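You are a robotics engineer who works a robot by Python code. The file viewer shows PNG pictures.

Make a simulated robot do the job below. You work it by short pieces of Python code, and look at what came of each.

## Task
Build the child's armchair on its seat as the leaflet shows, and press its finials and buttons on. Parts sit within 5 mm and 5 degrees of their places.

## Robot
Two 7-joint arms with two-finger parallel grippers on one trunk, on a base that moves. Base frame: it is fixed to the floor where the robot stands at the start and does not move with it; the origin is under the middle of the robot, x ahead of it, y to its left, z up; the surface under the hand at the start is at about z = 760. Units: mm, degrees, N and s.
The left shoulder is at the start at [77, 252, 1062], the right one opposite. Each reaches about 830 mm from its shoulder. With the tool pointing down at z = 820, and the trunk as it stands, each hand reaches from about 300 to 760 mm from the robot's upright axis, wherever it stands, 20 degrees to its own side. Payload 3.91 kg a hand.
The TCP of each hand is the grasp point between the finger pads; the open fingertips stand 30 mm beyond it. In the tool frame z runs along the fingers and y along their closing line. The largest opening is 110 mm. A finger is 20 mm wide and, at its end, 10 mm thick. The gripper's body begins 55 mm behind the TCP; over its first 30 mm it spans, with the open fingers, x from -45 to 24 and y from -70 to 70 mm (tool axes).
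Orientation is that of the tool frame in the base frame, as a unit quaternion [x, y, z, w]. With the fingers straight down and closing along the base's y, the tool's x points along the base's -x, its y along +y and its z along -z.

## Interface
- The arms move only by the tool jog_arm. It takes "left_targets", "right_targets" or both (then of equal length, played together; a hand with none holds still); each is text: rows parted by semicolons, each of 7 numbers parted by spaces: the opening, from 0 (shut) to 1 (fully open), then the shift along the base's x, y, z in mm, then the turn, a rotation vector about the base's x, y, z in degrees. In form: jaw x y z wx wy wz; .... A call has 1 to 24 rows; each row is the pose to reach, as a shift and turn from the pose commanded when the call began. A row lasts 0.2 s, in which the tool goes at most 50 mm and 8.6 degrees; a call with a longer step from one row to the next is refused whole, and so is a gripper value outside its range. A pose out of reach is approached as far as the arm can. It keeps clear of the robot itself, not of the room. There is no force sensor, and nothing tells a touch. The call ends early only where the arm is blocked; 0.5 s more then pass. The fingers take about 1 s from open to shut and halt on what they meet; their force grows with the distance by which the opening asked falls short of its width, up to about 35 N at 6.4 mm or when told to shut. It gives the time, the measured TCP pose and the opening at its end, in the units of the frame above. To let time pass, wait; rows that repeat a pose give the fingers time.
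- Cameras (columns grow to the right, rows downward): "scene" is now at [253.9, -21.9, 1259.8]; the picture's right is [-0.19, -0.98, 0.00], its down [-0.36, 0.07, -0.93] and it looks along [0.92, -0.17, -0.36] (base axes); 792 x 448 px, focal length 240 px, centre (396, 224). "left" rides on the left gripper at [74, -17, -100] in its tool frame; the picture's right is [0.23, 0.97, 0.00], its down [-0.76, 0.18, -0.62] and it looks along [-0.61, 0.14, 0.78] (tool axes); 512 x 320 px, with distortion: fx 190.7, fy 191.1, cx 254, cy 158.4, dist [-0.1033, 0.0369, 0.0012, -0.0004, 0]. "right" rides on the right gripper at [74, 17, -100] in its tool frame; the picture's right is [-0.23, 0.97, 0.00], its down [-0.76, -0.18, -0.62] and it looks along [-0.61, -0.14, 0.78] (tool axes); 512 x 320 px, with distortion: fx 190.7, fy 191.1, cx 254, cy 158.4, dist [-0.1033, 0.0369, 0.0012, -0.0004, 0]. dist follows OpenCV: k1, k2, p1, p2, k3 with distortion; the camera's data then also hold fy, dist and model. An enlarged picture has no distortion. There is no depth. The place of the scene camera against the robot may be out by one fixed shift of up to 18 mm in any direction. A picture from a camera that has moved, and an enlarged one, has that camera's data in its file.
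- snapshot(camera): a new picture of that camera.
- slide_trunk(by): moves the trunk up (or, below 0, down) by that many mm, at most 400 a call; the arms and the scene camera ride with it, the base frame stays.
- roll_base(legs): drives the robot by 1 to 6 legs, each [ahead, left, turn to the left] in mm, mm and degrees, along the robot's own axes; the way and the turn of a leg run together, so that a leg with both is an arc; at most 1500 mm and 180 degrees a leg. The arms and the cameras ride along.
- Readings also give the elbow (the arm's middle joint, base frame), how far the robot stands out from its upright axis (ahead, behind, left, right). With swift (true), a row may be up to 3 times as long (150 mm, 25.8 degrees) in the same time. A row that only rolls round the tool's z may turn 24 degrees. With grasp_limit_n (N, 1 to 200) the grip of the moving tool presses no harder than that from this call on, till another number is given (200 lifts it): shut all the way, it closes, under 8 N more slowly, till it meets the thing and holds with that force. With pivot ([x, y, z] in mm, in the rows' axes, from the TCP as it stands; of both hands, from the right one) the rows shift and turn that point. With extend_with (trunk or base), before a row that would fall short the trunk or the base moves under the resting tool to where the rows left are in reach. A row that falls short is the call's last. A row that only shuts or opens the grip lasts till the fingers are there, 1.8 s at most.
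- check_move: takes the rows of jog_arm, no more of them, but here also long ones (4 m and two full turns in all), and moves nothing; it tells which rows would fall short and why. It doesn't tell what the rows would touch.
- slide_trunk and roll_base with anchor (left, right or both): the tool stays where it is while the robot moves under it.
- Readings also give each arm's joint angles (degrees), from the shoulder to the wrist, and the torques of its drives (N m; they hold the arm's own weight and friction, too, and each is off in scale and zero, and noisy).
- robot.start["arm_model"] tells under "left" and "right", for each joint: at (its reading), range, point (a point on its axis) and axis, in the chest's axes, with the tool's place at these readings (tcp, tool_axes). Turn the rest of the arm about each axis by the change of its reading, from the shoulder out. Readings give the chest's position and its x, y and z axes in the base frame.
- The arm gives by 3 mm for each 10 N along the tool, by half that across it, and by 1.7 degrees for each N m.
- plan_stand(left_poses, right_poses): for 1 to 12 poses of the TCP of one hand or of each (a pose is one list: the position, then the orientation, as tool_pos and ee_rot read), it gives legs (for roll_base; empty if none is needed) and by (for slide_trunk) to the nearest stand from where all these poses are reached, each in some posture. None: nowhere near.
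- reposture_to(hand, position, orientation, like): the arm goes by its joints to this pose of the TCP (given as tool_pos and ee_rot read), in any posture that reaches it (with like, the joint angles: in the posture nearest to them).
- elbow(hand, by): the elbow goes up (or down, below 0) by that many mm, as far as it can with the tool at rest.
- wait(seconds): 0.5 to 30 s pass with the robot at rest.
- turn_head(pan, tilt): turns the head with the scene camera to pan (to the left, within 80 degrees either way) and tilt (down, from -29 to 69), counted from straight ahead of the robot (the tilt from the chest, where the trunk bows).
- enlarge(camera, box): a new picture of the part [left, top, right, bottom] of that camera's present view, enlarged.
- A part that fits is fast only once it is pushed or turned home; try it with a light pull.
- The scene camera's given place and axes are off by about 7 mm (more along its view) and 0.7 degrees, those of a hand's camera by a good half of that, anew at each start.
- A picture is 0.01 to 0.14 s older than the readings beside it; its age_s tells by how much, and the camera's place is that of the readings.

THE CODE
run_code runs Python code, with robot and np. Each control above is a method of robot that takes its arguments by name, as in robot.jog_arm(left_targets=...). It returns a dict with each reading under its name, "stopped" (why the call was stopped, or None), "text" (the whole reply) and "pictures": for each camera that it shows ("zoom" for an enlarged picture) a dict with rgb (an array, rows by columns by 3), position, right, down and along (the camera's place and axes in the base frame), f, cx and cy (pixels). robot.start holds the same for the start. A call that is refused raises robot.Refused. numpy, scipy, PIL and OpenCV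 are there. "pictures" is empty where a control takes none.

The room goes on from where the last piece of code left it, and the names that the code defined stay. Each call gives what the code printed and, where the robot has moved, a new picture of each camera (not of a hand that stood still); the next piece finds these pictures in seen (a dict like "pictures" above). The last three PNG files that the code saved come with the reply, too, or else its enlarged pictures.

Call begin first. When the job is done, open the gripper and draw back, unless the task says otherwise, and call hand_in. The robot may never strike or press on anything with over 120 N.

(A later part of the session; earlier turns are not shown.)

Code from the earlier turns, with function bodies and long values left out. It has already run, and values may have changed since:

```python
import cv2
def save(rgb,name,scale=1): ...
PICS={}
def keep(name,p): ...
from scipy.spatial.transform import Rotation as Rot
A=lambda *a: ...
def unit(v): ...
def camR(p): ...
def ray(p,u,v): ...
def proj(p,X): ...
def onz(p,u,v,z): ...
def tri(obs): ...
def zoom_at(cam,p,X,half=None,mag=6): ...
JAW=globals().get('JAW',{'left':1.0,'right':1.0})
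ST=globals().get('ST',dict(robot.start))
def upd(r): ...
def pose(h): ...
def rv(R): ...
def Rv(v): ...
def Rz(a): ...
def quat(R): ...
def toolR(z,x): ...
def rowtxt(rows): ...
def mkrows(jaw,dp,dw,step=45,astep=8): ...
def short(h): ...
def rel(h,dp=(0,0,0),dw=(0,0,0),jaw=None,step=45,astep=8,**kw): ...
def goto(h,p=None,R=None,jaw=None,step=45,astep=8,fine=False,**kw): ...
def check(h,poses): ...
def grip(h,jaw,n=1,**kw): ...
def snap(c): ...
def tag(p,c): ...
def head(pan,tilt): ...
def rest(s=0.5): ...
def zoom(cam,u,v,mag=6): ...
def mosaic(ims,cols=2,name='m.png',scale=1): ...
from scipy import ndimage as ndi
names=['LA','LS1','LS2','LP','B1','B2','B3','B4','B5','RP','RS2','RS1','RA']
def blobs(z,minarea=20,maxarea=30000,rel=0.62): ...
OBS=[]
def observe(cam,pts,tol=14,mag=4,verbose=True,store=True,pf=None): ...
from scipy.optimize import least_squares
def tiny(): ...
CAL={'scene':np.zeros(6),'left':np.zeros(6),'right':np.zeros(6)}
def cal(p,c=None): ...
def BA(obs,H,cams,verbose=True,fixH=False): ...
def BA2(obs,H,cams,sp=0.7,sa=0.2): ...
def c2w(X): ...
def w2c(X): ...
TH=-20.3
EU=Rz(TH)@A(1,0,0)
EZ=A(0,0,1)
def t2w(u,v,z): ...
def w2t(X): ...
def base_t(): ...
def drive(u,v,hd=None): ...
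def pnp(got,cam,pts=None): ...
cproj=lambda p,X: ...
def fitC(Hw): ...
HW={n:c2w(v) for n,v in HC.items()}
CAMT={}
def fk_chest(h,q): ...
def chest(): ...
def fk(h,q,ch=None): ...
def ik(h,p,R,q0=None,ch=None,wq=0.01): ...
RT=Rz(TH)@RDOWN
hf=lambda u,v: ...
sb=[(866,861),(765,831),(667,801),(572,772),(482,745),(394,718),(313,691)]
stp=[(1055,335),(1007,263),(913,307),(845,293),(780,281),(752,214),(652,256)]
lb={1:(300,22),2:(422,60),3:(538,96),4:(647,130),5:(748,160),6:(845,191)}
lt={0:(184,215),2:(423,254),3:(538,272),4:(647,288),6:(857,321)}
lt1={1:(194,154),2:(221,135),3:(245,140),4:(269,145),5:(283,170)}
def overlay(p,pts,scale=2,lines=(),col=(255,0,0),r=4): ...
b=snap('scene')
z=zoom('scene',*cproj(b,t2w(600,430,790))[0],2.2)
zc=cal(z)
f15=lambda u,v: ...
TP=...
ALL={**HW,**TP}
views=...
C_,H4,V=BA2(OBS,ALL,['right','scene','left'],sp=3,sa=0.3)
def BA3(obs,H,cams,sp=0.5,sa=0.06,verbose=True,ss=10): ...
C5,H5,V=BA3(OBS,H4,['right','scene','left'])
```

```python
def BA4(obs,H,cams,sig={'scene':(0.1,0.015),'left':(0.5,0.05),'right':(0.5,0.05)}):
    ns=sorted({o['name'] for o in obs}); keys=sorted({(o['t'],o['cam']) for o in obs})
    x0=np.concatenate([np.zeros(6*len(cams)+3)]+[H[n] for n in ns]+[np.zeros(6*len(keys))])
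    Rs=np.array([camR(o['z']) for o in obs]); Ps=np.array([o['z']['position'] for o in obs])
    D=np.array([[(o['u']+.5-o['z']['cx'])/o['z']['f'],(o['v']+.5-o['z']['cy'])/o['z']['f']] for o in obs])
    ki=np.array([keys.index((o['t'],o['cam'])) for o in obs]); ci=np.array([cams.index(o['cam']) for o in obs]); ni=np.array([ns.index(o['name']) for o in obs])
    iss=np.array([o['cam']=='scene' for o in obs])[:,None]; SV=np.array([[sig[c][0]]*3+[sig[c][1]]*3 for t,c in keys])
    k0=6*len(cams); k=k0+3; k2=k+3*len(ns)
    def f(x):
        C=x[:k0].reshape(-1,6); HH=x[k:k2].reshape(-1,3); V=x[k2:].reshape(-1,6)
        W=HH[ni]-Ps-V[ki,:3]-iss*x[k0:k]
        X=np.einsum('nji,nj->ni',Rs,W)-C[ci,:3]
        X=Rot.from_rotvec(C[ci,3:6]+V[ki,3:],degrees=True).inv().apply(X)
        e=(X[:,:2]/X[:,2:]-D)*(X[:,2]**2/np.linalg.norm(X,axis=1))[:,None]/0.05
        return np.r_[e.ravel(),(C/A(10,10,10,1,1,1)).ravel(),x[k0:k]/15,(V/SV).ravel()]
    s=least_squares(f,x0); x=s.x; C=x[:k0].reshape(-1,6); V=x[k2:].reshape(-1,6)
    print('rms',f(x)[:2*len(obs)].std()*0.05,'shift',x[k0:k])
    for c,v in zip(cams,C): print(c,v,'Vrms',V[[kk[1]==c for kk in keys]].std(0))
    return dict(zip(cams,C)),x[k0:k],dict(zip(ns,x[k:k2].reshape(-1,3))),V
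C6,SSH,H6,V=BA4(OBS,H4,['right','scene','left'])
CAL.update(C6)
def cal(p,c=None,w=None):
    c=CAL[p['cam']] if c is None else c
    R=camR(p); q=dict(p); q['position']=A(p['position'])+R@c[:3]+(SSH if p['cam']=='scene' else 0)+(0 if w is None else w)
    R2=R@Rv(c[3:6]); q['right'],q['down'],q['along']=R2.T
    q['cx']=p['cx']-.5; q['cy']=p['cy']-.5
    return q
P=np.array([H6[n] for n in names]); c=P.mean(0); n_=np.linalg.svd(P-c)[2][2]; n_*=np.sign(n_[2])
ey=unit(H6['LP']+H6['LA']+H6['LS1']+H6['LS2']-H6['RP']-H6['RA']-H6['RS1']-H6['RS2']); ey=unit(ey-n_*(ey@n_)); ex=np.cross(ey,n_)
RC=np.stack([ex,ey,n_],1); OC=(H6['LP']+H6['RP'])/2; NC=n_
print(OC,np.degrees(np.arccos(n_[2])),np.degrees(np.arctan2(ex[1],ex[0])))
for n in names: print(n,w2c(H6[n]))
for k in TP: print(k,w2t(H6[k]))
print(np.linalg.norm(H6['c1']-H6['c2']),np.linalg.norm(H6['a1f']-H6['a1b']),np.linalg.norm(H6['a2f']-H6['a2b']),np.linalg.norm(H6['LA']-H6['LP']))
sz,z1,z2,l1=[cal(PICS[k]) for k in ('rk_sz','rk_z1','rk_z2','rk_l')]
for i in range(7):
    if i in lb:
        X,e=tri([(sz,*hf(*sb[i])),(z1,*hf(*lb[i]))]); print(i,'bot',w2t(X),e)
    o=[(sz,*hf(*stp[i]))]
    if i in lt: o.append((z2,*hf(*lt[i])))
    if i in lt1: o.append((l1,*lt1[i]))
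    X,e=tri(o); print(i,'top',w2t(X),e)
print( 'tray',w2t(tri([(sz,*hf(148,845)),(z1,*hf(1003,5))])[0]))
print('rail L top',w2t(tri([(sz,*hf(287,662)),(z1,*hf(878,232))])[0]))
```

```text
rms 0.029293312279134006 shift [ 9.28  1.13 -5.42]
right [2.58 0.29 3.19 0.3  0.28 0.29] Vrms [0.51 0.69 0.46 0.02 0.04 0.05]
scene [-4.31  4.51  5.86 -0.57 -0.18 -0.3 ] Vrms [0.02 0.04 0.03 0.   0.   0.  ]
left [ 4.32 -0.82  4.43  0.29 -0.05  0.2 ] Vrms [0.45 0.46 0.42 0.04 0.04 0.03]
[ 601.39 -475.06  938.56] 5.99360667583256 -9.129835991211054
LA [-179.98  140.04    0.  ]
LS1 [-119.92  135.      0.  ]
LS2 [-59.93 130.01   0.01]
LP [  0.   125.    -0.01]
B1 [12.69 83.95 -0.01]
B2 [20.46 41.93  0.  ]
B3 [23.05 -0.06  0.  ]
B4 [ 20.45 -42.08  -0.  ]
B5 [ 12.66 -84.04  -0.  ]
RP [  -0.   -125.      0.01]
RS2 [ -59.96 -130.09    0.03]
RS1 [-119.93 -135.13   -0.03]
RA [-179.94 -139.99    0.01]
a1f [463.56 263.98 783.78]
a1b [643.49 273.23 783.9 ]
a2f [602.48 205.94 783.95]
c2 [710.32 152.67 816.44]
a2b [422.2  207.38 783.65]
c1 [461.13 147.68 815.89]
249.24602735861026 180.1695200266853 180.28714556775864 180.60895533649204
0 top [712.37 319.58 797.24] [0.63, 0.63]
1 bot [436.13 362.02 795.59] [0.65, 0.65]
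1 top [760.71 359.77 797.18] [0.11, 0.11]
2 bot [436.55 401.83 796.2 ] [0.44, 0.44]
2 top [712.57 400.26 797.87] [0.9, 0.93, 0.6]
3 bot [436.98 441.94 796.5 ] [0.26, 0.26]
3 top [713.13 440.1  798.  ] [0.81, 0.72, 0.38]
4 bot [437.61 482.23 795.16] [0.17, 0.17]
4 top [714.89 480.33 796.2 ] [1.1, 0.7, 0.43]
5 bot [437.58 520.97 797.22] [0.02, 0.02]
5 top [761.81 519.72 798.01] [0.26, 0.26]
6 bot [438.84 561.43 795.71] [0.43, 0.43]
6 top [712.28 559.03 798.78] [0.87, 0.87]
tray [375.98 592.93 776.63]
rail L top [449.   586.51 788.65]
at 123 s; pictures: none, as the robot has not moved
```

```python
HOLE={'LA':(-180,140),'LS1':(-120,135),'LS2':(-60,130),'LP':(0,125),'B1':(12.68,84),'B2':(20.46,42),'B3':(23.05,0),
 'B4':(20.46,-42),'B5':(12.68,-84),'RP':(0,-125),'RS2':(-60,-130),'RS1':(-120,-135),'RA':(-180,-140)}
HC={n:A(*v,0) for n,v in HOLE.items()}
RC,OC=fitC({n:H6[n] for n in names}); NC=RC[:,2]; HW={n:c2w(v) for n,v in HC.items()}
TP={k:H6[k] for k in TP}
for h in ('left','right'):
    p=cal(snap(h)); tp,tR=pose(h); CAMT[h]=(tR.T@(p['position']-tp),tR.T@camR(p))
ROD={i:(t2w(435.8+0.45*i,321.9+39.9*i,796.8),unit(Rz(-0.42)@EU)) for i in range(7)}
def chest_at(u,v,hd=TH,z=1072.5,pitch=32.2,xo=58):
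    return t2w(u,v,z)+Rz(hd)@A(xo,0,0),Rz(hd)@Rv([0,pitch,0])
ch=chest_at(80,-120)
def placeR(yaw,up=1): # tool z in the seat plane, yaw from the chair's back direction
    return toolR(RC@Rz(yaw)@A(1,0,0),NC*up)
for up in (1,-1):
  for i in (0,6):
    b,d=ROD[i]; R=toolR([0,0,-1],d*up); p=b+d*150+A(0,0,10)
    q,e=ik('left',p,R,[140,50,-95,100,105,-92,60 if up<0 else -120],ch); print('pick',up,i,q.round(),round(e,2))
  for n in ('B5','B1'):
    for yaw in (-60,-40):
        R=placeR(yaw,up); p=HW[n]+NC*125-R[:,2]*10
        q2,e=ik('left',p,R,q,ch); print('  place',n,yaw,q2.round(),round(e,2),w2t(fk('left',q2,ch)[2][3]))
```

```text
pick 1 0 [ 126.   68. -106.   96.   90.  -77. -153.] 0.0
pick 1 6 [ 137.   74. -123.   72.   90.  -69. -172.] 65.64
  place B5 -60 [ 110.   -2.  -67.   67.   30.  -23. -137.] 0.01 [ 480.82   91.26 1000.34]
  place B5 -40 [121.  -6. -85.  68.   8. -46. -96.] 0.01 [ 482.99   68.7  1057.54]
  place B1 -60 [ 105.   26.  -65.   97.   38.  -26. -139.] 0.01 [455.45 254.93 982.97]
  place B1 -40 [ 113.   23.  -76.  102.   10.  -51. -105.] 0.01 [ 469.73  234.87 1017.54]
pick -1 0 [ 126.   68. -106.   96.   90.  -77.   27.] 0.0
pick -1 6 [ 120.   66. -103.   46.  100.  -79.  -21.] 0.01
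  place B5 -60 [102.  -6. -55.  67.  33. -28.  25.] 0.01 [469.41  71.41 966.57]
  place B5 -40 [110.  -8. -69.  68.   2. -47.  67.] 0.01 [ 475.12   56.39 1003.45]
  place B1 -60 [ 96.  21. -51.  97.  44. -34.  24.] 0.01 [448.84 228.39 935.45]
  place B1 -40 [100.  18. -60. 102.  10. -54.  57.] 0.02 [460.97 210.09 952.82]
at 123 s; pictures: none, as the robot has not moved
```

```python
for n in ('s1','s2','s3'): PICS[n]['cam']='scene'
s3,rs=cal(PICS['s3']),cal(PICS['rk_s'])
LF=[tri([(s3,*a),(rs,*b)]) for a,b in [((209,74),(383,77)),((372,74),(559,92)),((233,191),(368,191))]]
print([(w2t(x),e) for x,e in LF])
goto('left',t2w(520,400,1000),RT); head(0,35); rest()
p=snap('scene'); z=keep('hold_s',zoom('scene',*cproj(p,t2w(790,140,850))[0],4.5)); save(z['rgb'],'a.png',1.5)
goto('left',t2w(660,170,1000),Rz(-10)@RT); rest(); p=snap('left')
z=keep('hold_l',zoom('left',*cproj(p,t2w(790,140,850))[0],2.8)); save(z['rgb'],'b.png',2)
```

```text
[(array([ 976.56,  441.41, 1030.68]), [1.86, 1.86]), (array([ 991.76,   31.18, 1021.  ]), [1.81, 1.81]), (array([836.64, 453.7 , 772.23]), [0.32, 0.32])]
OFF left [-1.18  2.55  1.6 ] 0.6307736632119493 head pan, tilt: [-0.1, 45.0]
OFF left [-1.79  1.44 -2.2 ] 0.40916136016726923 head pan, tilt: [-0.1, 35.1]
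at 128 s; pictures: scene, left, a.png, b.png
```

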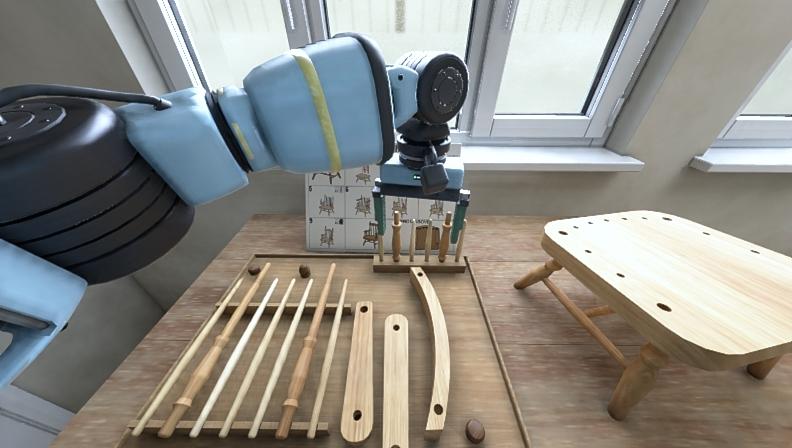

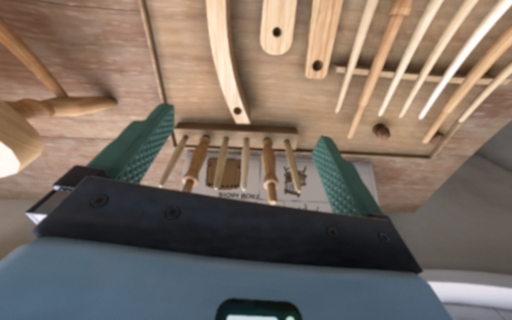

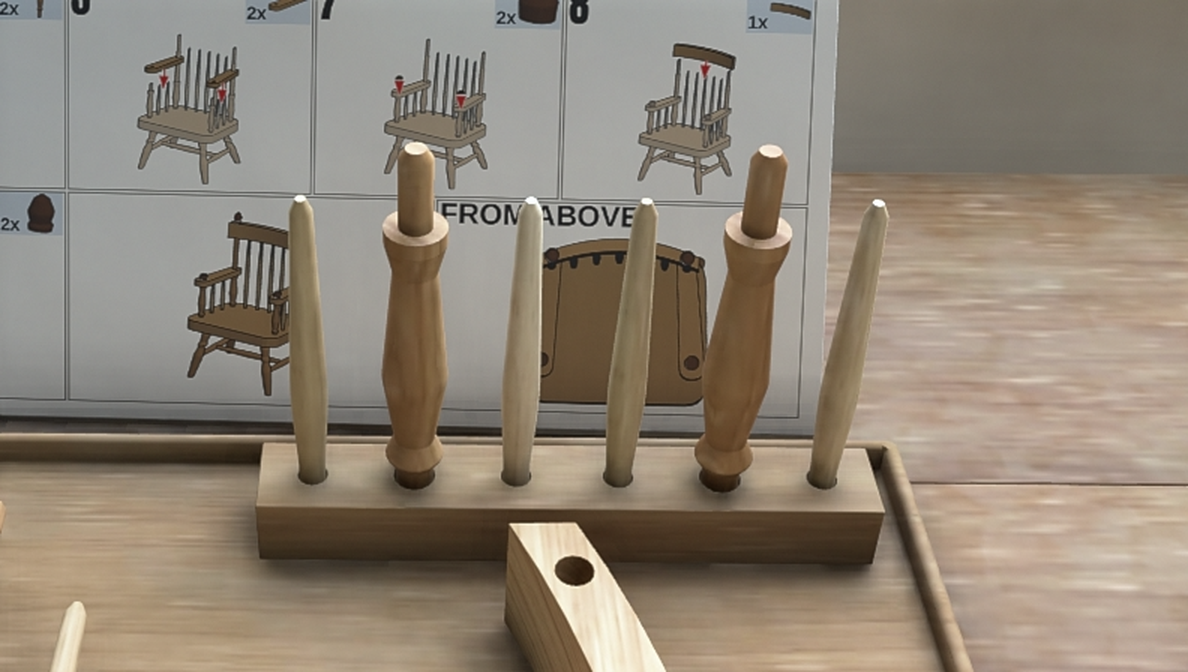

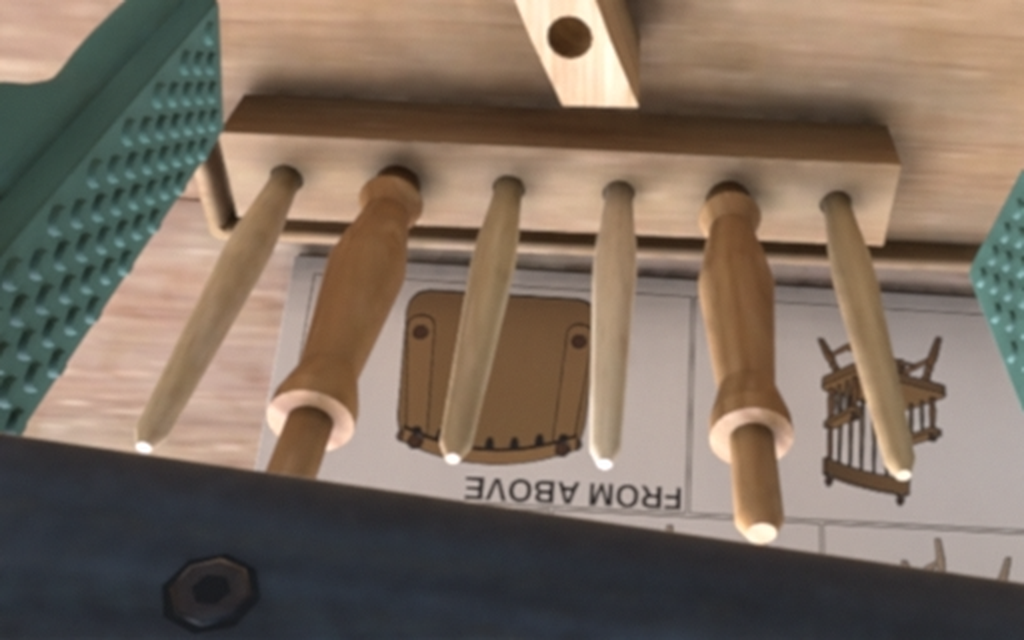

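```python
hs,hl=cal(PICS['hold_s']),cal(PICS['hold_l'])
sc_=lambda s:(lambda u,v:((u+.5)/s-.5,(v+.5)/s-.5))
f15=sc_(1.5); f2=sc_(2)
for a,b in zip([(300,199),(416,149),(530,200),(646,201),(879,203)],[(905,474),(762,533),(604,463),(453,458),(145,447)]):
    X,e=tri([(hs,*f15(*a)),(hl,*f2(*b))]); print('top',w2t(X),e)
for a,b in zip([(313,477),(414,480),(516,479),(618,480),(719,482),(822,481)],[(836,203),(729,196),(618,192),(508,187),(397,183),(286,178)]):
    X,e=tri([(hs,*f15(*a)),(hl,*f2(*b))]); print('hole',w2t(X),e)
print('shoulder',w2t(tri([(hs,*f15(415,229)),(hl,*f2(751,435))])[0]))
print('holder corner bottom',w2t(tri([(hs,*f15(261,557)),(hl,*f2(888,127))])[0]),w2t(tri([(hs,*f15(873,562)),(hl,*f2(247,96))])[0]))
print('leaf bottom right',w2t(tri([(hs,*f15(810,434)),(hl,*f2(296,257))])[0]),'leaf pt',w2t(tri([(hs,*f15(447,204)),(hl,*f2(681,510))])[0]))
```

```text
top [776.69 243.4  920.24] [0.34, 0.34]
top [777.52 205.62 939.29] [0.44, 0.44]
top [778.23 167.71 918.54] [0.12, 0.12]
top [778.11 129.67 918.37] [0.04, 0.04]
top [777.87  53.09 917.9 ] [0.01, 0.01]
hole [779.23 243.74 792.26] [0.57, 0.57]
hole [778.78 205.97 791.11] [0.56, 0.56]
hole [778.95 167.36 791.25] [0.12, 0.12]
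hole [778.8  129.03 790.93] [0.01, 0.01]
hole [780.21  90.3  788.68] [0.4, 0.4]
hole [778.2   52.56 791.23] [0.17, 0.17]
shoulder [778.76 205.67 906.55]
holder corner bottom [761.51 263.16 768.23] [761.04  33.91 765.66]
leaf bottom right [828.07  42.71 769.56] leaf pt [876.11 193.17 850.27]
at 128 s; pictures: none, as the robot has not moved
```

```python
def seg(a,b,d=8): n=max(2,int(np.linalg.norm(A(b)-A(a))/d)+1); return np.linspace(a,b,n)
def grid(f,*rs): return np.array([f(*x) for x in np.stack(np.meshgrid(*rs),-1).reshape(-1,len(rs))])
OBST={}  # name:(points,radius)
OBST['seat']=(grid(lambda x,y,z:c2w([x,y,z]),np.arange(-245,50,14.5),np.arange(-170,171,17),[0,-32]),0)
OBST['table']=(grid(lambda u,v:t2w(u,v,760),np.arange(350,1100,25),np.arange(-700,700,25)),0)
OBST['leaflet']=(grid(lambda v,s:t2w(828+155*s,v,770+258*s),np.arange(35,460,20),np.linspace(0,1,16)),0)
SHORT={0:243.6,1:205.7,2:167.5,3:129.3,4:91.0,5:52.8}
for i,v in SHORT.items(): OBST['short%d'%i]=(seg(t2w(778.5,v,790),t2w(778.5,v,940 if i in(1,4) else 920)),11 if i in(1,4) else 6)
for i,(b,d) in ROD.items(): OBST['rod%d'%i]=(seg(b,b+d*(324 if i in(1,5) else 276)),12 if i in(1,5) else 6.5)
OBST['crest']=(seg(t2w(440,150,805),t2w(585,125,805)).tolist()+seg(t2w(585,125,805),t2w(730,157,805)).tolist(),14)
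def boxd(P,lo,hi): return np.linalg.norm(np.maximum(np.maximum(A(lo)-P,P-A(hi)),0),axis=1)
def segd(P,a,b):
    t=np.clip((P-a)@(b-a)/((b-a)@(b-a)),0,1); return np.linalg.norm(P-a-t[:,None]*(b-a),axis=1)
def clear(h,p=None,R=None,q=None,w=None,ch=None,skip=(),top=3,fingers=True):
    if q is None: q=ST[h+'_joint angles'] if p is None else ik(h,p,R,None,ch)[0]
    pp,RR,pts,_=fk(h,q,ch)
    if p is None: p,R=pp,RR
    w=ST[h+'_width'] if w is None else w; sy=-17 if h=='left' else 17; out=[]
    sh,el,wr=pts[1],pts[3],pts[5]; fe=wr+unit(el-wr)*105
    for n,(P,r) in OBST.items():
        if n in skip: continue
        P=np.array(P); T=(P-p)@R; Ta=T.copy(); Ta[:,1]=abs(Ta[:,1])
        d={'body':boxd(T,[-45,-72,-95],[26,72,-55]),'neck':segd(P,p-R[:,2]*125,wr)-45,'wrist':np.linalg.norm(P-wr,axis=1)-62,
           'cam':np.minimum(boxd(T,[55,sy-25,-130],[100,sy+25,-80]),segd(T,A(74,sy,-105),A(30,sy/2,-130))-15),
           'fore':np.minimum(segd(P,el,fe)-60,segd(P,fe,fe+unit(el-wr)*50)-80),'upper':segd(P,sh,el)-80}
        if fingers: d['finger']=np.minimum(boxd(Ta,[-10,w/2,-55],[10,w/2+10,30]),boxd(Ta,[-11,w/2,-55],[11,w/2+17,5]))
        k=min(d,key=lambda k:d[k].min()); out.append((int(round(d[k].min()-r)),k,n))
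    return sorted(out)[:top]
def pickpose(i,s=165,dz=12):
    b,d=ROD[i]; return b+d*s+A(0,0,dz),toolR([0,0,-1],d)
p,R=pickpose(0)
print(check('left',[(t2w(600,330,1000),Rz(90)@RT),(p+A(0,0,120),Rz(179)@RT)]))
goto('left',t2w(600,330,1000),RT); goto('left',t2w(600,330,980),Rz(90)@RT); print(short('left'))
tiny()
```

```text
every row is in reach
left p=[677.4  99.8 980.3] z=[-0.  0. -1.] x=[-0.34 -0.94 -0.  ] w=110.0 q=[142.4, 30.5, -99.6, 96.5, 107.6, -89.1, 155.0] elbow=[624.2, 403.5, 1166.3]
at 132 s; pictures: scene, left, t.png
```

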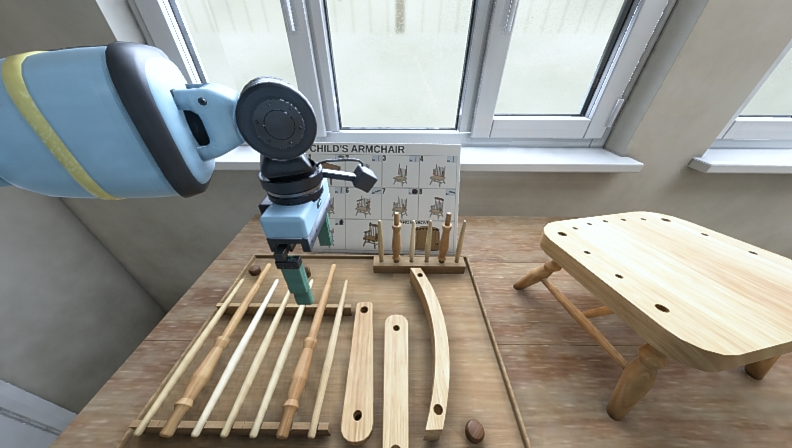

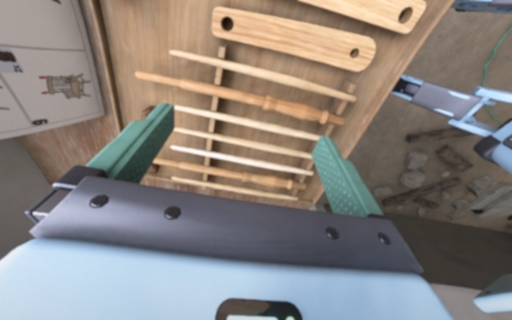

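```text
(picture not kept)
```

```python
rest(); p=snap('left')
def unwarp(z,O,e1,e2,r1,r2,res=0.2):
    a=np.arange(r1[0],r1[1],res); b=np.arange(r2[0],r2[1],res)
    X=O+a[None,:,None]*e1+b[:,None,None]*e2
    uv=proj(z,X.reshape(-1,3)).reshape(len(b),len(a),2).astype(np.float32)
    return cv2.remap(z['rgb'],uv[...,0],uv[...,1],cv2.INTER_CUBIC)
strips=[]
for i in (0,1):
    b,d=ROD[i]; parts=[]
    for s0 in (-10,75,160,245):
        z=cal(zoom('left',*cproj(p,b+d*(s0+42))[0],4.5))
        e2=unit(np.cross(d,b-z['position']))
        parts.append(unwarp(z,b,d,e2,(s0,s0+85),(-20,20),0.2)[:,:425])
    im=np.concatenate(parts,1).copy()
    for s in range(0,330,10):
        x=int((s+10)*5); cv2.line(im,(x,0),(x,8 if s%50 else 18),(255,0,0),1)
        if s%50==0: cv2.putText(im,str(s),(x+2,24),0,0.45,(255,0,0),1)
    for y in range(0,200,25): cv2.line(im,(0,y),(12,y),(0,0,255),1)
    strips.append(im)
save(np.concatenate(strips,0),'a.png')
rel('left',dw=[0,0,-135]); rel('left',dw=[0,0,-135]); print(short('left'))
```

```text
left p=[677.2  99.5 978.9] z=[ 0.01 -0.   -1.  ] x=[ 0.94 -0.34  0.01] w=110.0 q=[128.8, 30.9, -81.6, 97.3, 97.2, -100.7, -112.2] elbow=[635.9, 401.4, 1106.6]
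at 140 s; pictures: scene, left, a.png
```

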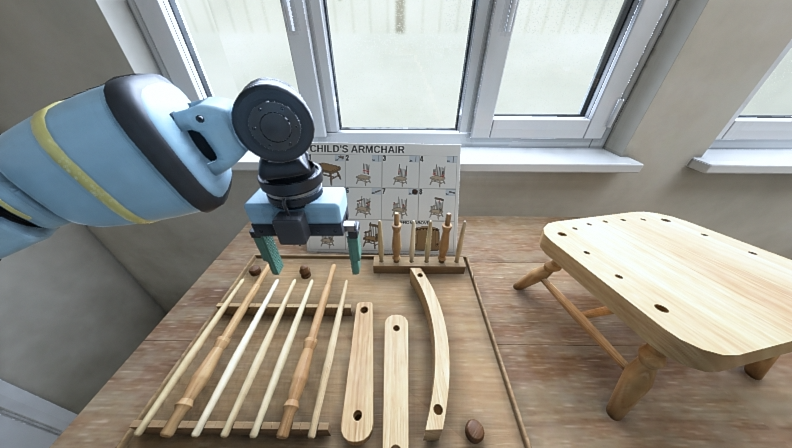

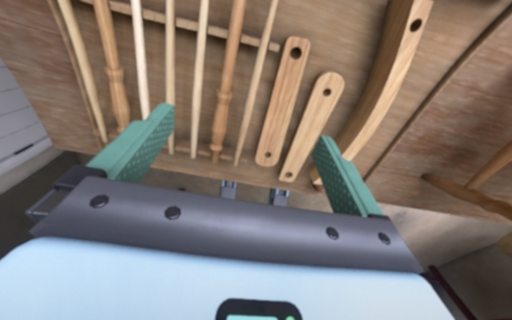

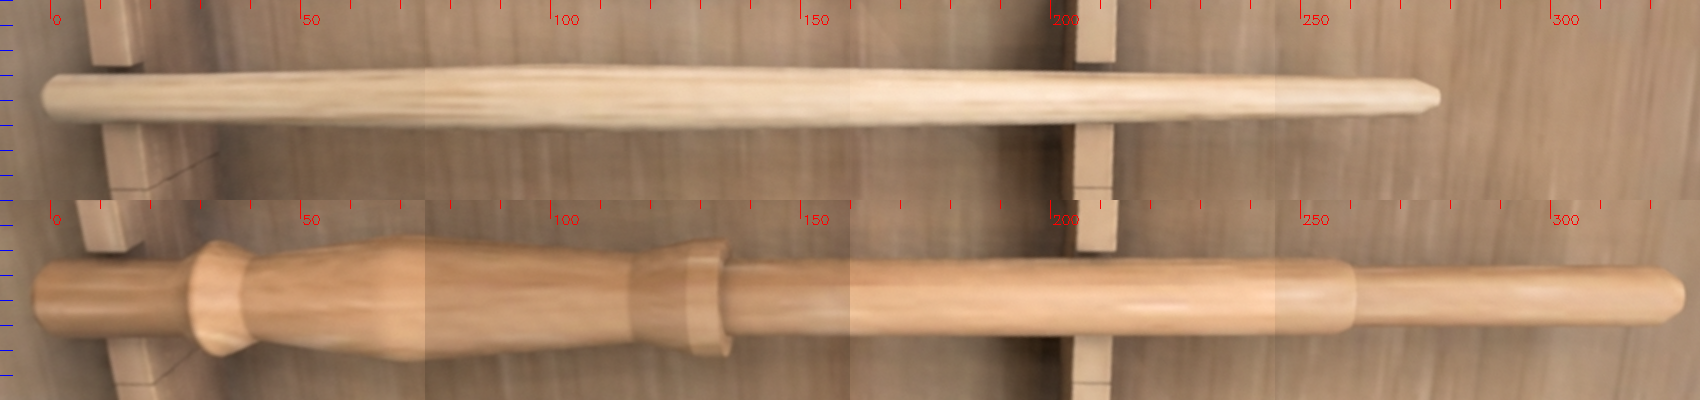

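```python
CMD={}
def sync(*hs):
    rest()
    for h in hs or ('left','right'): CMD[h]=pose(h)
_rel=rel
def rel(h,dp=(0,0,0),dw=(0,0,0),jaw=None,step=45,astep=8,**kw):
    r=_rel(h,dp,dw,jaw,step,astep,**kw)
    if r['stopped'] or 'short' in r['text'].splitlines()[-1]:
        print('!!',r['text'].splitlines()[-1]); sync(h); r['bad']=True
    else: CMD[h]=(CMD[h][0]+A(dp),Rv(dw)@CMD[h][1])
    return r
def goto(h,p=None,R=None,jaw=None,step=45,astep=8,**kw):
    p0,R0=CMD[h]
    if p is None: p=p0
    if R is None: R=R0
    r=rel(h,A(p)-p0,rv(R@R0.T),jaw,step,astep,**kw)
    p1,R1=pose(h); e=np.linalg.norm(p1-p); ea=np.linalg.norm(rv(R@R1.T))
    if e>5 or ea>1.5: print('OFF',h,p1-p,ea, r['text'].splitlines()[-1]); r['bad']=True
    return r
def check(h,poses):
    p0,R0=CMD[h]
    rows=[[JAW[h],*(A(p)-p0),*rv(R@R0.T)] for p,R in poses]
    return robot.check_move(**{h+'_targets':rowtxt(rows)})['text']
def err(h):
    p,R=pose(h); return p-CMD[h][0],rv(R@CMD[h][1].T)
_drive=drive
def drive(u,v,hd=None):
    r=_drive(u,v,hd); sync(); return r
sync()
p,R=pickpose(0)
goto('left',p+A(0,0,70),R,jaw=28/110); print(err('left')); rest(); print(err('left')); print(short('left'))
print(clear('left',p,R,w=28,skip=['rod0']))
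z=cal(zoom('left',250,90,2.2)); b,d=ROD[0]
save(overlay(z,[p,b],2,lines=[seg(b,b+d*277)]),'a.png')
```

```text
(array([-0.84,  0.47, -2.6 ]), array([ 0.17,  0.32, -0.26]))
(array([-0.74,  0.47, -2.4 ]), array([ 0.17,  0.32, -0.26]))
left p=[674.   92.8 876.4] z=[-0.01  0.   -1.  ] x=[ 0.93 -0.36 -0.01] w=28.0 q=[119.7, 30.8, -86.7, 99.1, 88.6, -92.5, -112.2] elbow=[637.2, 397.7, 1052.5]
[(-1, 'finger', 'rod1'), (19, 'finger', 'table'), (43, 'finger', 'rod2')]
at 142 s; pictures: scene, left, a.png
```

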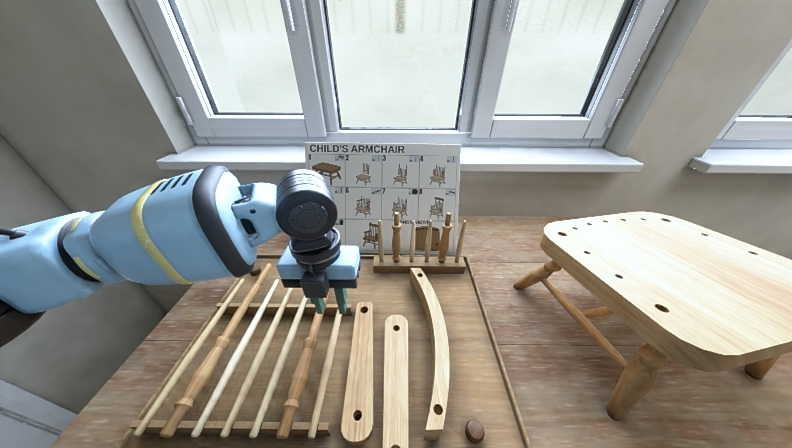

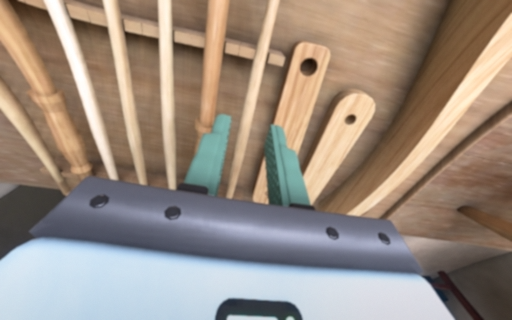

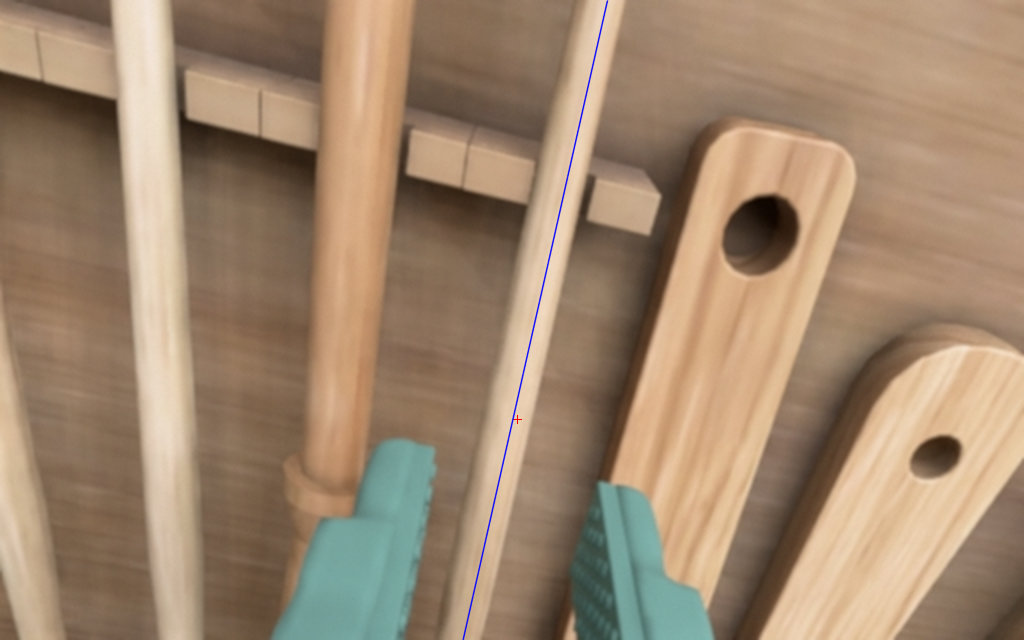

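```python
def fine(h,p,R=None,tol=0.6,atol=0.3,n=2,step=45):
    """correct until the reading is at the pose"""
    for k in range(n+1):
        rest(); p1,R1=pose(h); dp=A(p)-p1; dw=rv(R@R1.T) if R is not None else np.zeros(3)
        if (np.linalg.norm(dp)<tol and np.linalg.norm(dw)<atol) or k==n: break
        rel(h,dp,dw,step=step)
    return dp,dw
print(fine('left',p+A(0,0,70),R))
rel('left',[0,0,-70],step=20); print(fine('left',p,R,n=1))
grip('left',0); rest(); print(short('left'),err('left'))
GP=pose('left')
z=snap('left')
rel('left',[0,0,30],step=10); rel('left',[0,0,90],step=30); rest(); print(short('left'))
tiny()
```

```text
(array([-0.56, -0.07, -1.2 ]), array([-0.04, -0.23,  0.15]))
(array([ 0.04, -0.87,  1.8 ]), array([0.04, 0.23, 0.26]))
left p=[674.6  93.  807. ] z=[ 0. -0. -1.] x=[ 0.93 -0.36  0.  ] w=10.3 q=[114.6, 30.6, -91.1, 98.3, 82.6, -85.9, -112.3] elbow=[638.0, 398.4, 1021.8] (array([-0.45,  0.16, -1.  ]), array([ 0.13,  0.09, -0.34]))
left p=[673.5  94.1 927.6] z=[ 0. -0. -1.] x=[ 0.93 -0.36  0.  ] w=10.3 q=[125.1, 30.6, -84.2, 98.8, 93.3, -96.7, -111.9] elbow=[641.2, 398.2, 1079.2]
at 151 s; pictures: scene, left, t.png
```

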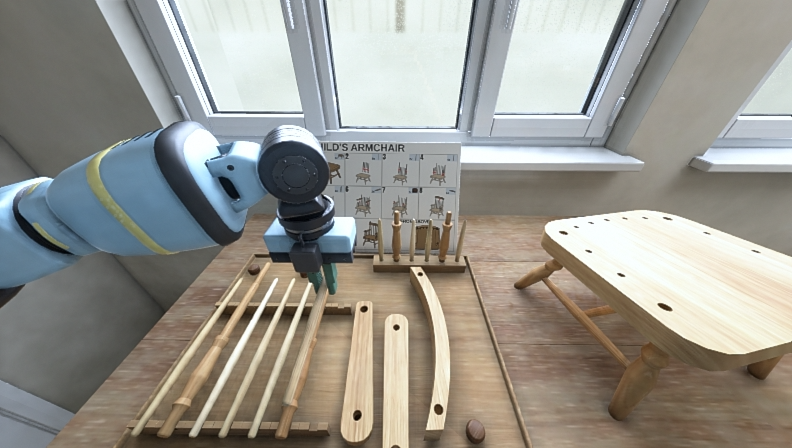

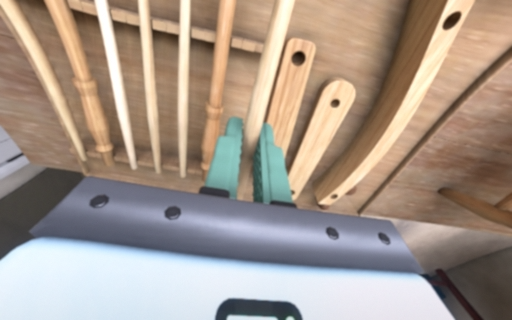

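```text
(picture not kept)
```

```python
b,d=ROD[0]; HELD=(GP[1].T@(b-GP[0]),GP[1].T@d); print(HELD)
RP_=placeR(-50)
path=[(t2w(600,330,1080),CMD['left'][1]),(t2w(680,260,1160),RP_)]
print(check('left',path))
for p,R in path: goto('left',p,R)
print(short('left'),clear('left'))
print(short('right'))
tiny()
```

```text
(array([-164.67,    1.32,    9.55]), array([ 1., -0.,  0.]))
every row is in reach
left p=[ 728.     8.3 1160.2] z=[ 0.51 -0.86 -0.07] x=[ 0.1  -0.02  0.99] w=10.3 q=[126.1, 42.6, -74.4, 114.8, 36.5, -39.8, -115.0] elbow=[623.3, 468.2, 1088.2] [(215, 'finger', 'short1'), (215, 'upper', 'rod6'), (218, 'upper', 'rod5')]
right p=[ 277.8 -487.1 1149.8] z=[ 0.43 -0.25 -0.87] x=[-0.75  0.44 -0.5 ] w=110.1 q=[72.2, 132.7, -25.2, 107.9, 123.9, -70.0, 7.4] elbow=[-73.8, -298.0, 1245.1]
at 155 s; pictures: scene, left, t.png
```

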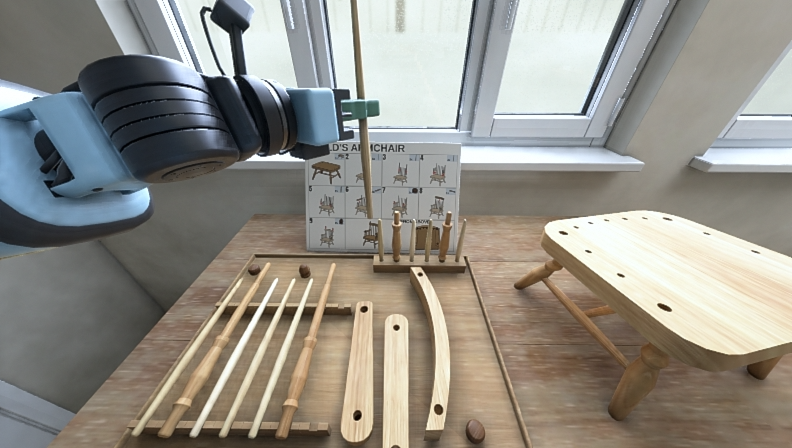

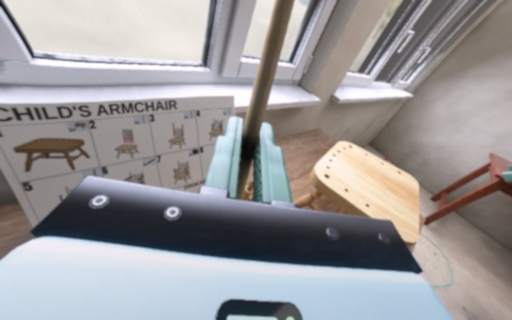

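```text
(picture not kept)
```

```python
def lookpose(h,cpos,tgt,up=-1,uv=(254,85),upvec=EZ):
    """tool pose that puts the camera at cpos with tgt at pixel uv; up=-1: camera under the tool"""
    tp,tR=CAMT[h]; dt=tR@unit([(uv[0]-254)/190.7,(uv[1]-158.4)/191.1,1]); dw=unit(A(tgt)-A(cpos))
    def fr(d,x): x=unit(x-d*(x@d)); return np.stack([d,x,np.cross(d,x)],1)
    R=fr(dw,A(upvec)*up)@fr(dt,A(1,0,0)).T
    return A(cpos)-R@tp,R
drive(80,-170); head(-10,35)
pr_,Rr_=lookpose('right',c2w([-200,-300,190]),c2w([20,0,30]))
print(w2t(pr_),Rr_[:,2],check('right',[(pr_,Rr_)]),clear('right',pr_,Rr_))
def rodpose(hole,hgt,R,held):
    """tool pose with the held rod's foot hgt above the hole"""
    return HW[hole]+NC*hgt-R@held[0]
p=rodpose('B5',25,RP_,HELD); print(check('left',[(p,RP_)]),clear('left',p,RP_),clear('left',p-NC*50,RP_))
print(short('left'))
tiny()
```

```text
base (array([  83.33, -170.8 ]), -20.7) None head pan, tilt: [-0.1, 35.1]
[ 670.69 -459.4  1131.02] [ 0.45  0.57 -0.69] every row is in reach [(151, 'finger', 'seat'), (279, 'upper', 'table'), (523, 'finger', 'short5')]
every row is in reach [(80, 'fore', 'seat'), (180, 'upper', 'crest'), (219, 'fore', 'short4')] [(36, 'fore', 'seat'), (141, 'upper', 'crest'), (195, 'upper', 'table')]
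left p=[ 599.7 -343.  1161.6] z=[ 0.51 -0.86 -0.07] x=[ 0.11 -0.02  0.99] w=10.3 q=[126.1, 42.6, -74.5, 114.8, 36.6, -40.0, -115.0] elbow=[498.0, 115.4, 1088.1]
at 161 s; pictures: scene, right, left, t.png
```

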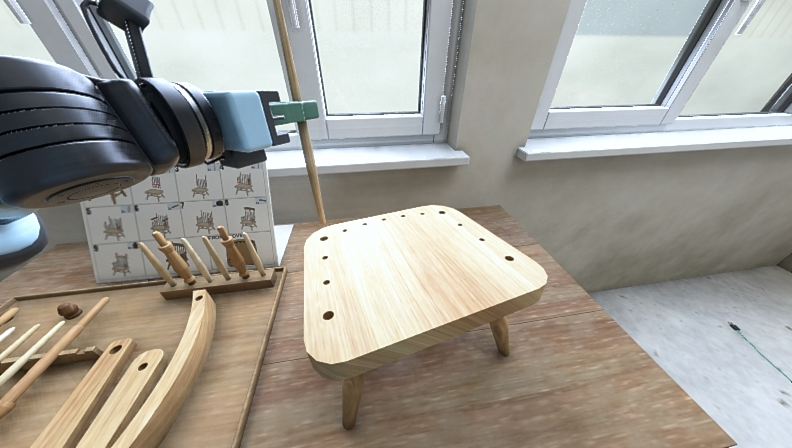

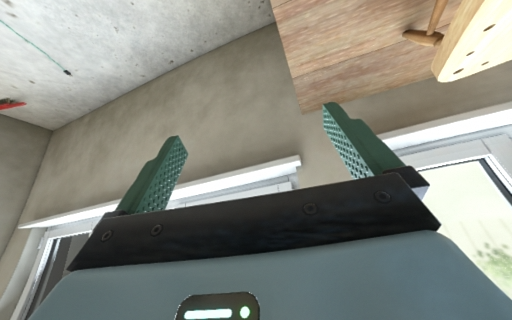

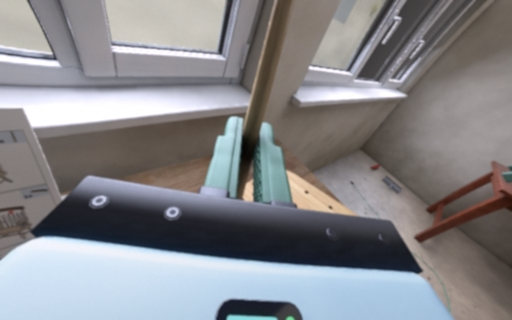

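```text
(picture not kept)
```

```python
pr_,Rr_=lookpose('right',c2w([-225,-335,200]),c2w([20,0,30]))
goto('right',pr_,Rr_); print(short('right'),clear('right'))
p=rodpose('B5',40,RP_,HELD); goto('left',p,RP_,step=30); goto('left',p-NC*25,step=15); rest(); print(short('left'),clear('left'),err('left'))
ps,pr=snap('scene'),snap('right')
zs=zoom('scene',*cproj(ps,HW['B5']+NC*30)[0],4); zr=zoom('right',*cproj(pr,HW['B5']+NC*40)[0],3)
ax=seg(HW['B5'],HW['B5']+NC*150)
save(overlay(cal(zs),list(HW.values()),1.5,[ax]),'a.png'); save(overlay(cal(zr),list(HW.values()),2,[ax]),'b.png')
```

```text
right p=[ 441.5 -694.5 1146.9] z=[ 0.46  0.58 -0.68] x=[-0.46 -0.5  -0.74] w=110.1 q=[-10.7, 125.8, 54.1, 75.8, 153.6, -74.5, -55.6] elbow=[56.3, -750.1, 1209.8] [(166, 'finger', 'seat'), (278, 'upper', 'table'), (568, 'finger', 'short5')]
left p=[ 613.7 -554.  1116. ] z=[ 0.51 -0.86 -0.07] x=[ 0.11 -0.02  0.99] w=10.3 q=[122.1, 6.8, -77.7, 77.7, 22.2, -35.6, -112.6] elbow=[496.4, -91.4, 1066.7] [(72, 'fore', 'seat'), (174, 'upper', 'crest'), (215, 'fore', 'short4')] (array([-1.6 ,  0.19, -0.44]), array([ 0.15,  0.16, -0.03]))
at 167 s; pictures: scene, right, left, a.png, b.png
```

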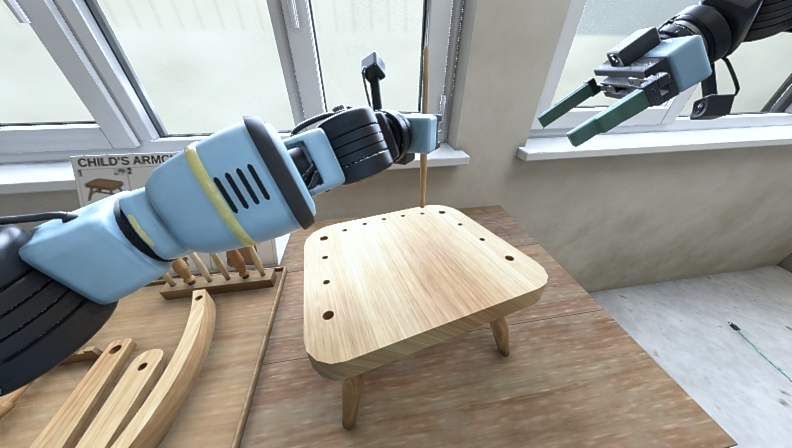

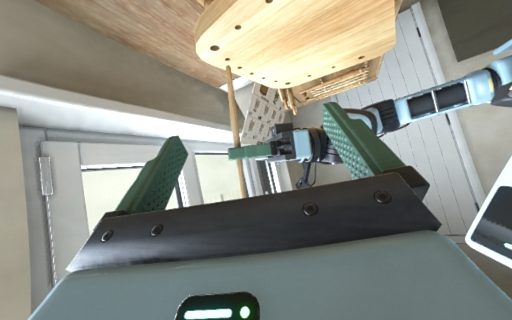

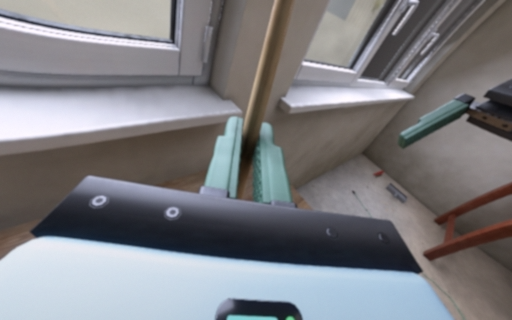

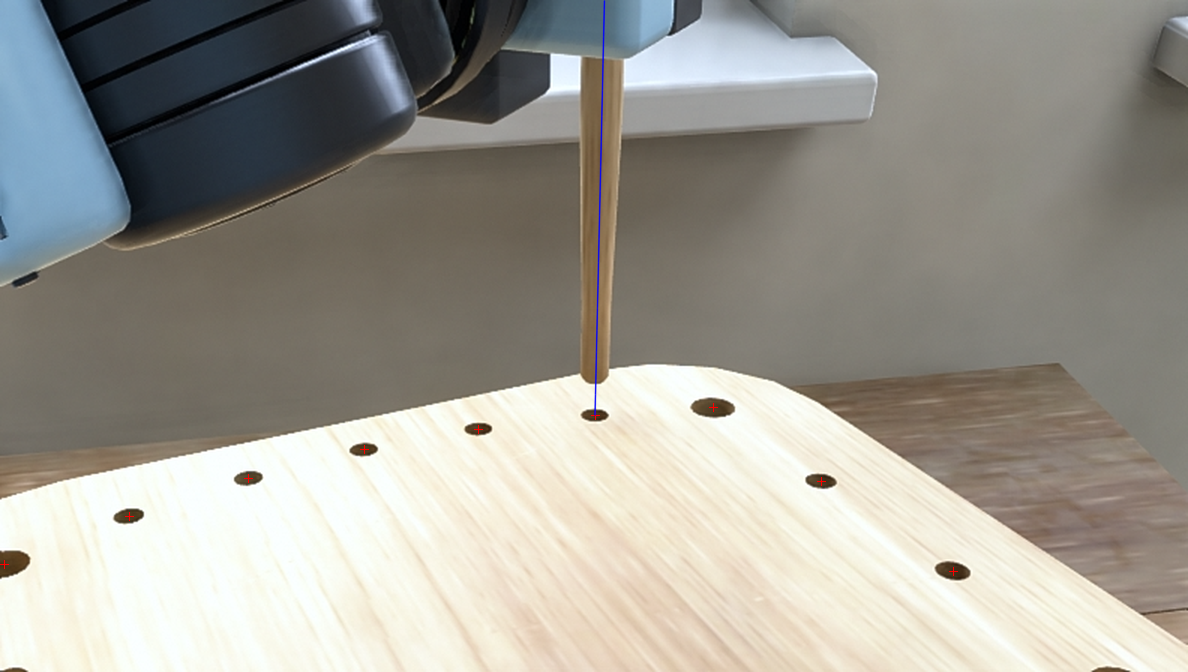

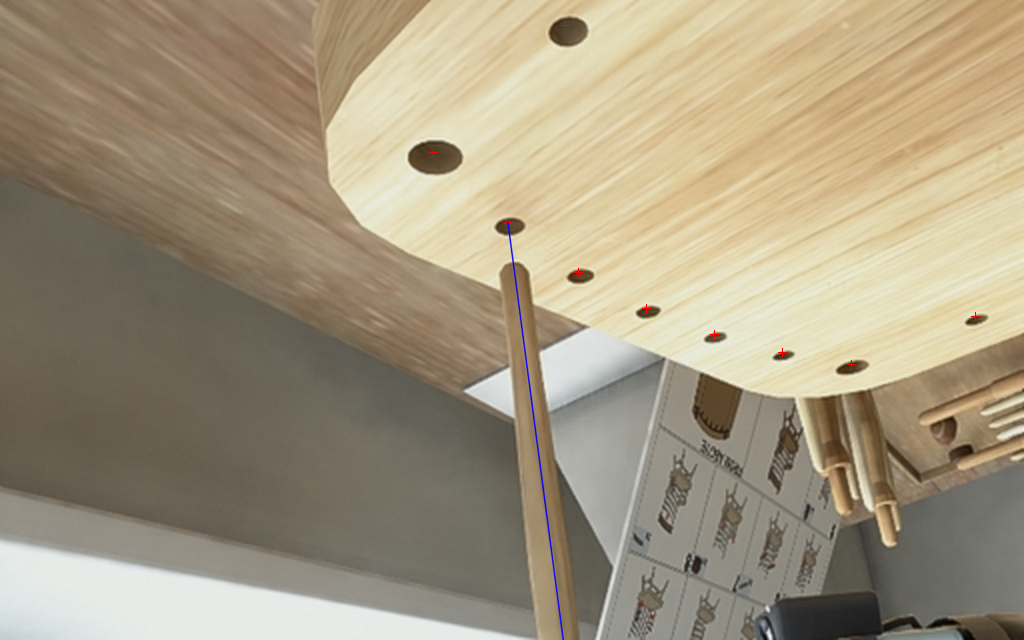

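```python
PROF={'spindle':([0,1.5,25,105,160,205,272,277],[3.4,4.7,4.75,6.25,5.8,5.0,3.5,1.8]),
      'post':([0,2,26,33,40,72,117,129,135,135.1,258,258.1,321,325],[6,7.6,7.6,11.5,8.3,12.5,8.7,11.5,11.5,7.5,7.5,5.75,5.75,3.5])}
FREE=set(names)
def fixcam(z,pts=None,tol=3.5):
    """calibrated picture, shifted so that the free holes in it fit"""
    zc=cal(z); bl=blobs(z); M=np.eye(3)*(0.1/(1.0 if z['cam']!='scene' else 0.5))**2; b=np.zeros(3); k=0
    for n in (pts or {n:HW[n] for n in FREE}).values():
        if not bl: break
        q=proj(zc,n)[0]; dd=[np.hypot(x['u']-q[0],x['v']-q[1]) for x in bl]; x=bl[int(np.argmin(dd))]
        if min(dd)/zc['f']*np.linalg.norm(n-zc['position'])<tol:
            o,d=ray(zc,x['u'],x['v']); P=np.eye(3)-np.outer(d,d); M+=P; b+=P@(n-o); k+=1
    w=np.linalg.solve(M,b); zc=cal(z,w=w); zc['nfix']=k; zc['w']=w; return zc
def fitrod(zc,O,ax,prof,foot,hr,wid=16,span=5,res=0.2,sl=2.5):
    """O: point on the wanted axis; foot: height of the rod's foot over O; hr: list of height ranges used"""
    e=unit(np.cross(ax,O-zc['position'])); h0,h1=min(r[0] for r in hr),max(r[1] for r in hr)
    lo=min(h0,foot)-12; im=unwarp(zc,O,e,ax,(-wid-span,wid+span),(lo,h1+4),res)
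    f=ndi.gaussian_filter(im.astype(float),(4,1.0,0)); g=np.sqrt((np.gradient(f,axis=1)**2).sum(2)); g=np.sqrt(g+0.3)
    hs=np.concatenate([np.arange(a,b,1.0) for a,b in hr]); rr=np.interp(hs-foot,*prof); iy=(hs-lo)/res; hm=hs.mean()
    def score(o,s,dr=0):
        c=o[...,None]+s[...,None]*(hs-hm); y=np.broadcast_to(iy,c.shape)
        return sum(ndi.map_coordinates(g,[y,(c+sg*(rr+dr)+wid+span)/res],order=1) for sg in(-1,1)).mean(-1)
    oo,ss=np.meshgrid(np.arange(-span,span,0.15),np.radians(np.arange(-sl,sl,0.15))); S=score(oo,ss); k=np.unravel_index(S.argmax(),S.shape); o,s=oo[k],ss[k]
    best=(0,)
    oo,ss=np.meshgrid(o+np.arange(-.5,.5,0.04),s+np.radians(np.arange(-.3,.3,0.04)))
    for dr in (-.3,-.15,0,.15,.3):
        S=score(oo,ss,dr); k=np.unravel_index(S.argmax(),S.shape)
        if S[k]>best[0]: best=(S[k],oo[k],ss[k],dr)
    sc,o,s,dr=best; o0=o-s*hm; vis=im.copy()
    for h,r in list(zip(hs,rr))[::3]:
        for sg in (-1,1): cv2.circle(vis,(int(round((o0+s*h+sg*(r+dr)+wid+span)/res)),int((h-lo)/res)),1,(255,0,0),-1)
    for h,c in ((0,(0,0,255)),(foot,(0,160,0))):
        if h>lo: cv2.drawMarker(vis,(int((wid+span)/res),int((h-lo)/res)),c,cv2.MARKER_CROSS,15,1)
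    return dict(e=e,o=o0,s=s,score=sc,dr=dr,vis=vis[::-1])
def solve2(fs,ax):
    E=np.array([f['e'] for f in fs]+[ax]); 
    off=np.linalg.lstsq(E,[f['o'] for f in fs]+[0],rcond=None)[0]; sl=np.linalg.lstsq(E,[f['s'] for f in fs]+[0],rcond=None)[0]
    return off,sl
def strips(fs,name='m.png',scale=0.6):
    mosaic([np.ascontiguousarray(f['vis'].transpose(1,0,2)[:,::-1]) for f in fs],1,name,scale)
def zoomspan(cam,pts,margin=1.25,maxmag=6,p=None):
    p=p or snap(cam); uv=cproj(p,np.array(pts)); H,W=p['rgb'].shape[:2]
    mag=min(maxmag,*(A(W,H)/((uv.max(0)-uv.min(0))*margin+4))); return zoom(cam,*((uv.max(0)+uv.min(0))/2),max(mag,1.05))
def measure(hole,kind,foot,hr,cams=('scene','right'),show=True,**kw):
    fs=[]
    for c,r in zip(cams,hr):
        z=fixcam(zoomspan(c,[HW[hole]-NC*12,HW[hole]+NC*max(x[1] for x in r)]))
        f=fitrod(z,HW[hole],NC,PROF[kind],foot,r,**kw); f['w']=z['w']; f['n']=z['nfix']; fs.append(f)
    off,sl=solve2(fs,NC)
    print(f"{hole} foot~{foot:.1f}: at foot {(off+sl*max(foot,0))@RC} tilt(deg) {np.degrees(sl@RC)}",[(round(float(f['score']),2),f['dr'],f['n'],round(float(np.linalg.norm(f['w'])),1)) for f in fs])
    if show: strips(fs)
    return off,sl,fs
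def footh(h,held,hole): 
    p,R=pose(h); return (p+R@held[0]-HW[hole])@NC
f=footh('left',HELD,'B5')
off,sl,fs=measure('B5','spindle',f,[[(f+4,f+95)],[(f+4,f+130)]])
```

```text
B5 foot~14.4: at foot [ 0.76 -0.06  0.  ] tilt(deg) [ 0.27 -0.6   0.  ] [(8.99, 0.15, 6, 0.1), (7.85, 0.3, 8, 1.5)]
at 167 s; pictures: m.png
```

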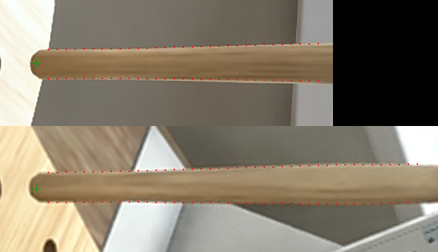

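```python
def correct(h,hole,off,sl,foot,dh=0,tilt=True,step=10):
    F=HW[hole]+off+sl*foot+NC*foot; p,R=pose(h)
    dw=np.degrees(np.cross(sl,NC)) if tilt else np.zeros(3)
    dp=(HW[hole]+NC*(foot+dh)+Rv(dw)@(p-F))-p
    return rel(h,dp,dw,step=step)
correct('left','B5',off,sl,f,dh=5-f); rest()
for k in range(3):
    f=footh('left',HELD,'B5'); print(err('left'))
    off,sl,fs=measure('B5','spindle',f,[[(f+4,f+95)],[(f+4,f+130)]])
    if np.linalg.norm(off+sl*f)<0.35: break
    correct('left','B5',off,sl,f,tilt=np.degrees(np.linalg.norm(sl))>0.4); rest()
```

```text
(array([ 0.4 , -0.27,  0.04]), array([ 0.15,  0.22, -0.24]))
B5 foot~5.7: at foot [0.44 0.7  0.  ] tilt(deg) [-0.02 -0.11 -0.  ] [(9.6, 0.15, 5, 0.1), (7.76, 0.3, 7, 1.5)]
(array([ 1.05,  0.35, -0.21]), array([ 0.15,  0.22, -0.24]))
B5 foot~5.5: at foot [ 0.09 -0.39  0.  ] tilt(deg) [-0.06 -0.09  0.  ] [(9.7, 0.15, 5, 0.1), (8.36, 0.3, 7, 1.5)]
(array([ 1.18,  0.05, -0.22]), array([ 0.15,  0.22, -0.24]))
B5 foot~5.5: at foot [ 0.16 -0.26  0.  ] tilt(deg) [-0.06 -0.09 -0.  ] [(9.68, 0.15, 5, 0.2), (7.92, 0.3, 7, 1.5)]
at 170 s; pictures: scene, left, m.png
```

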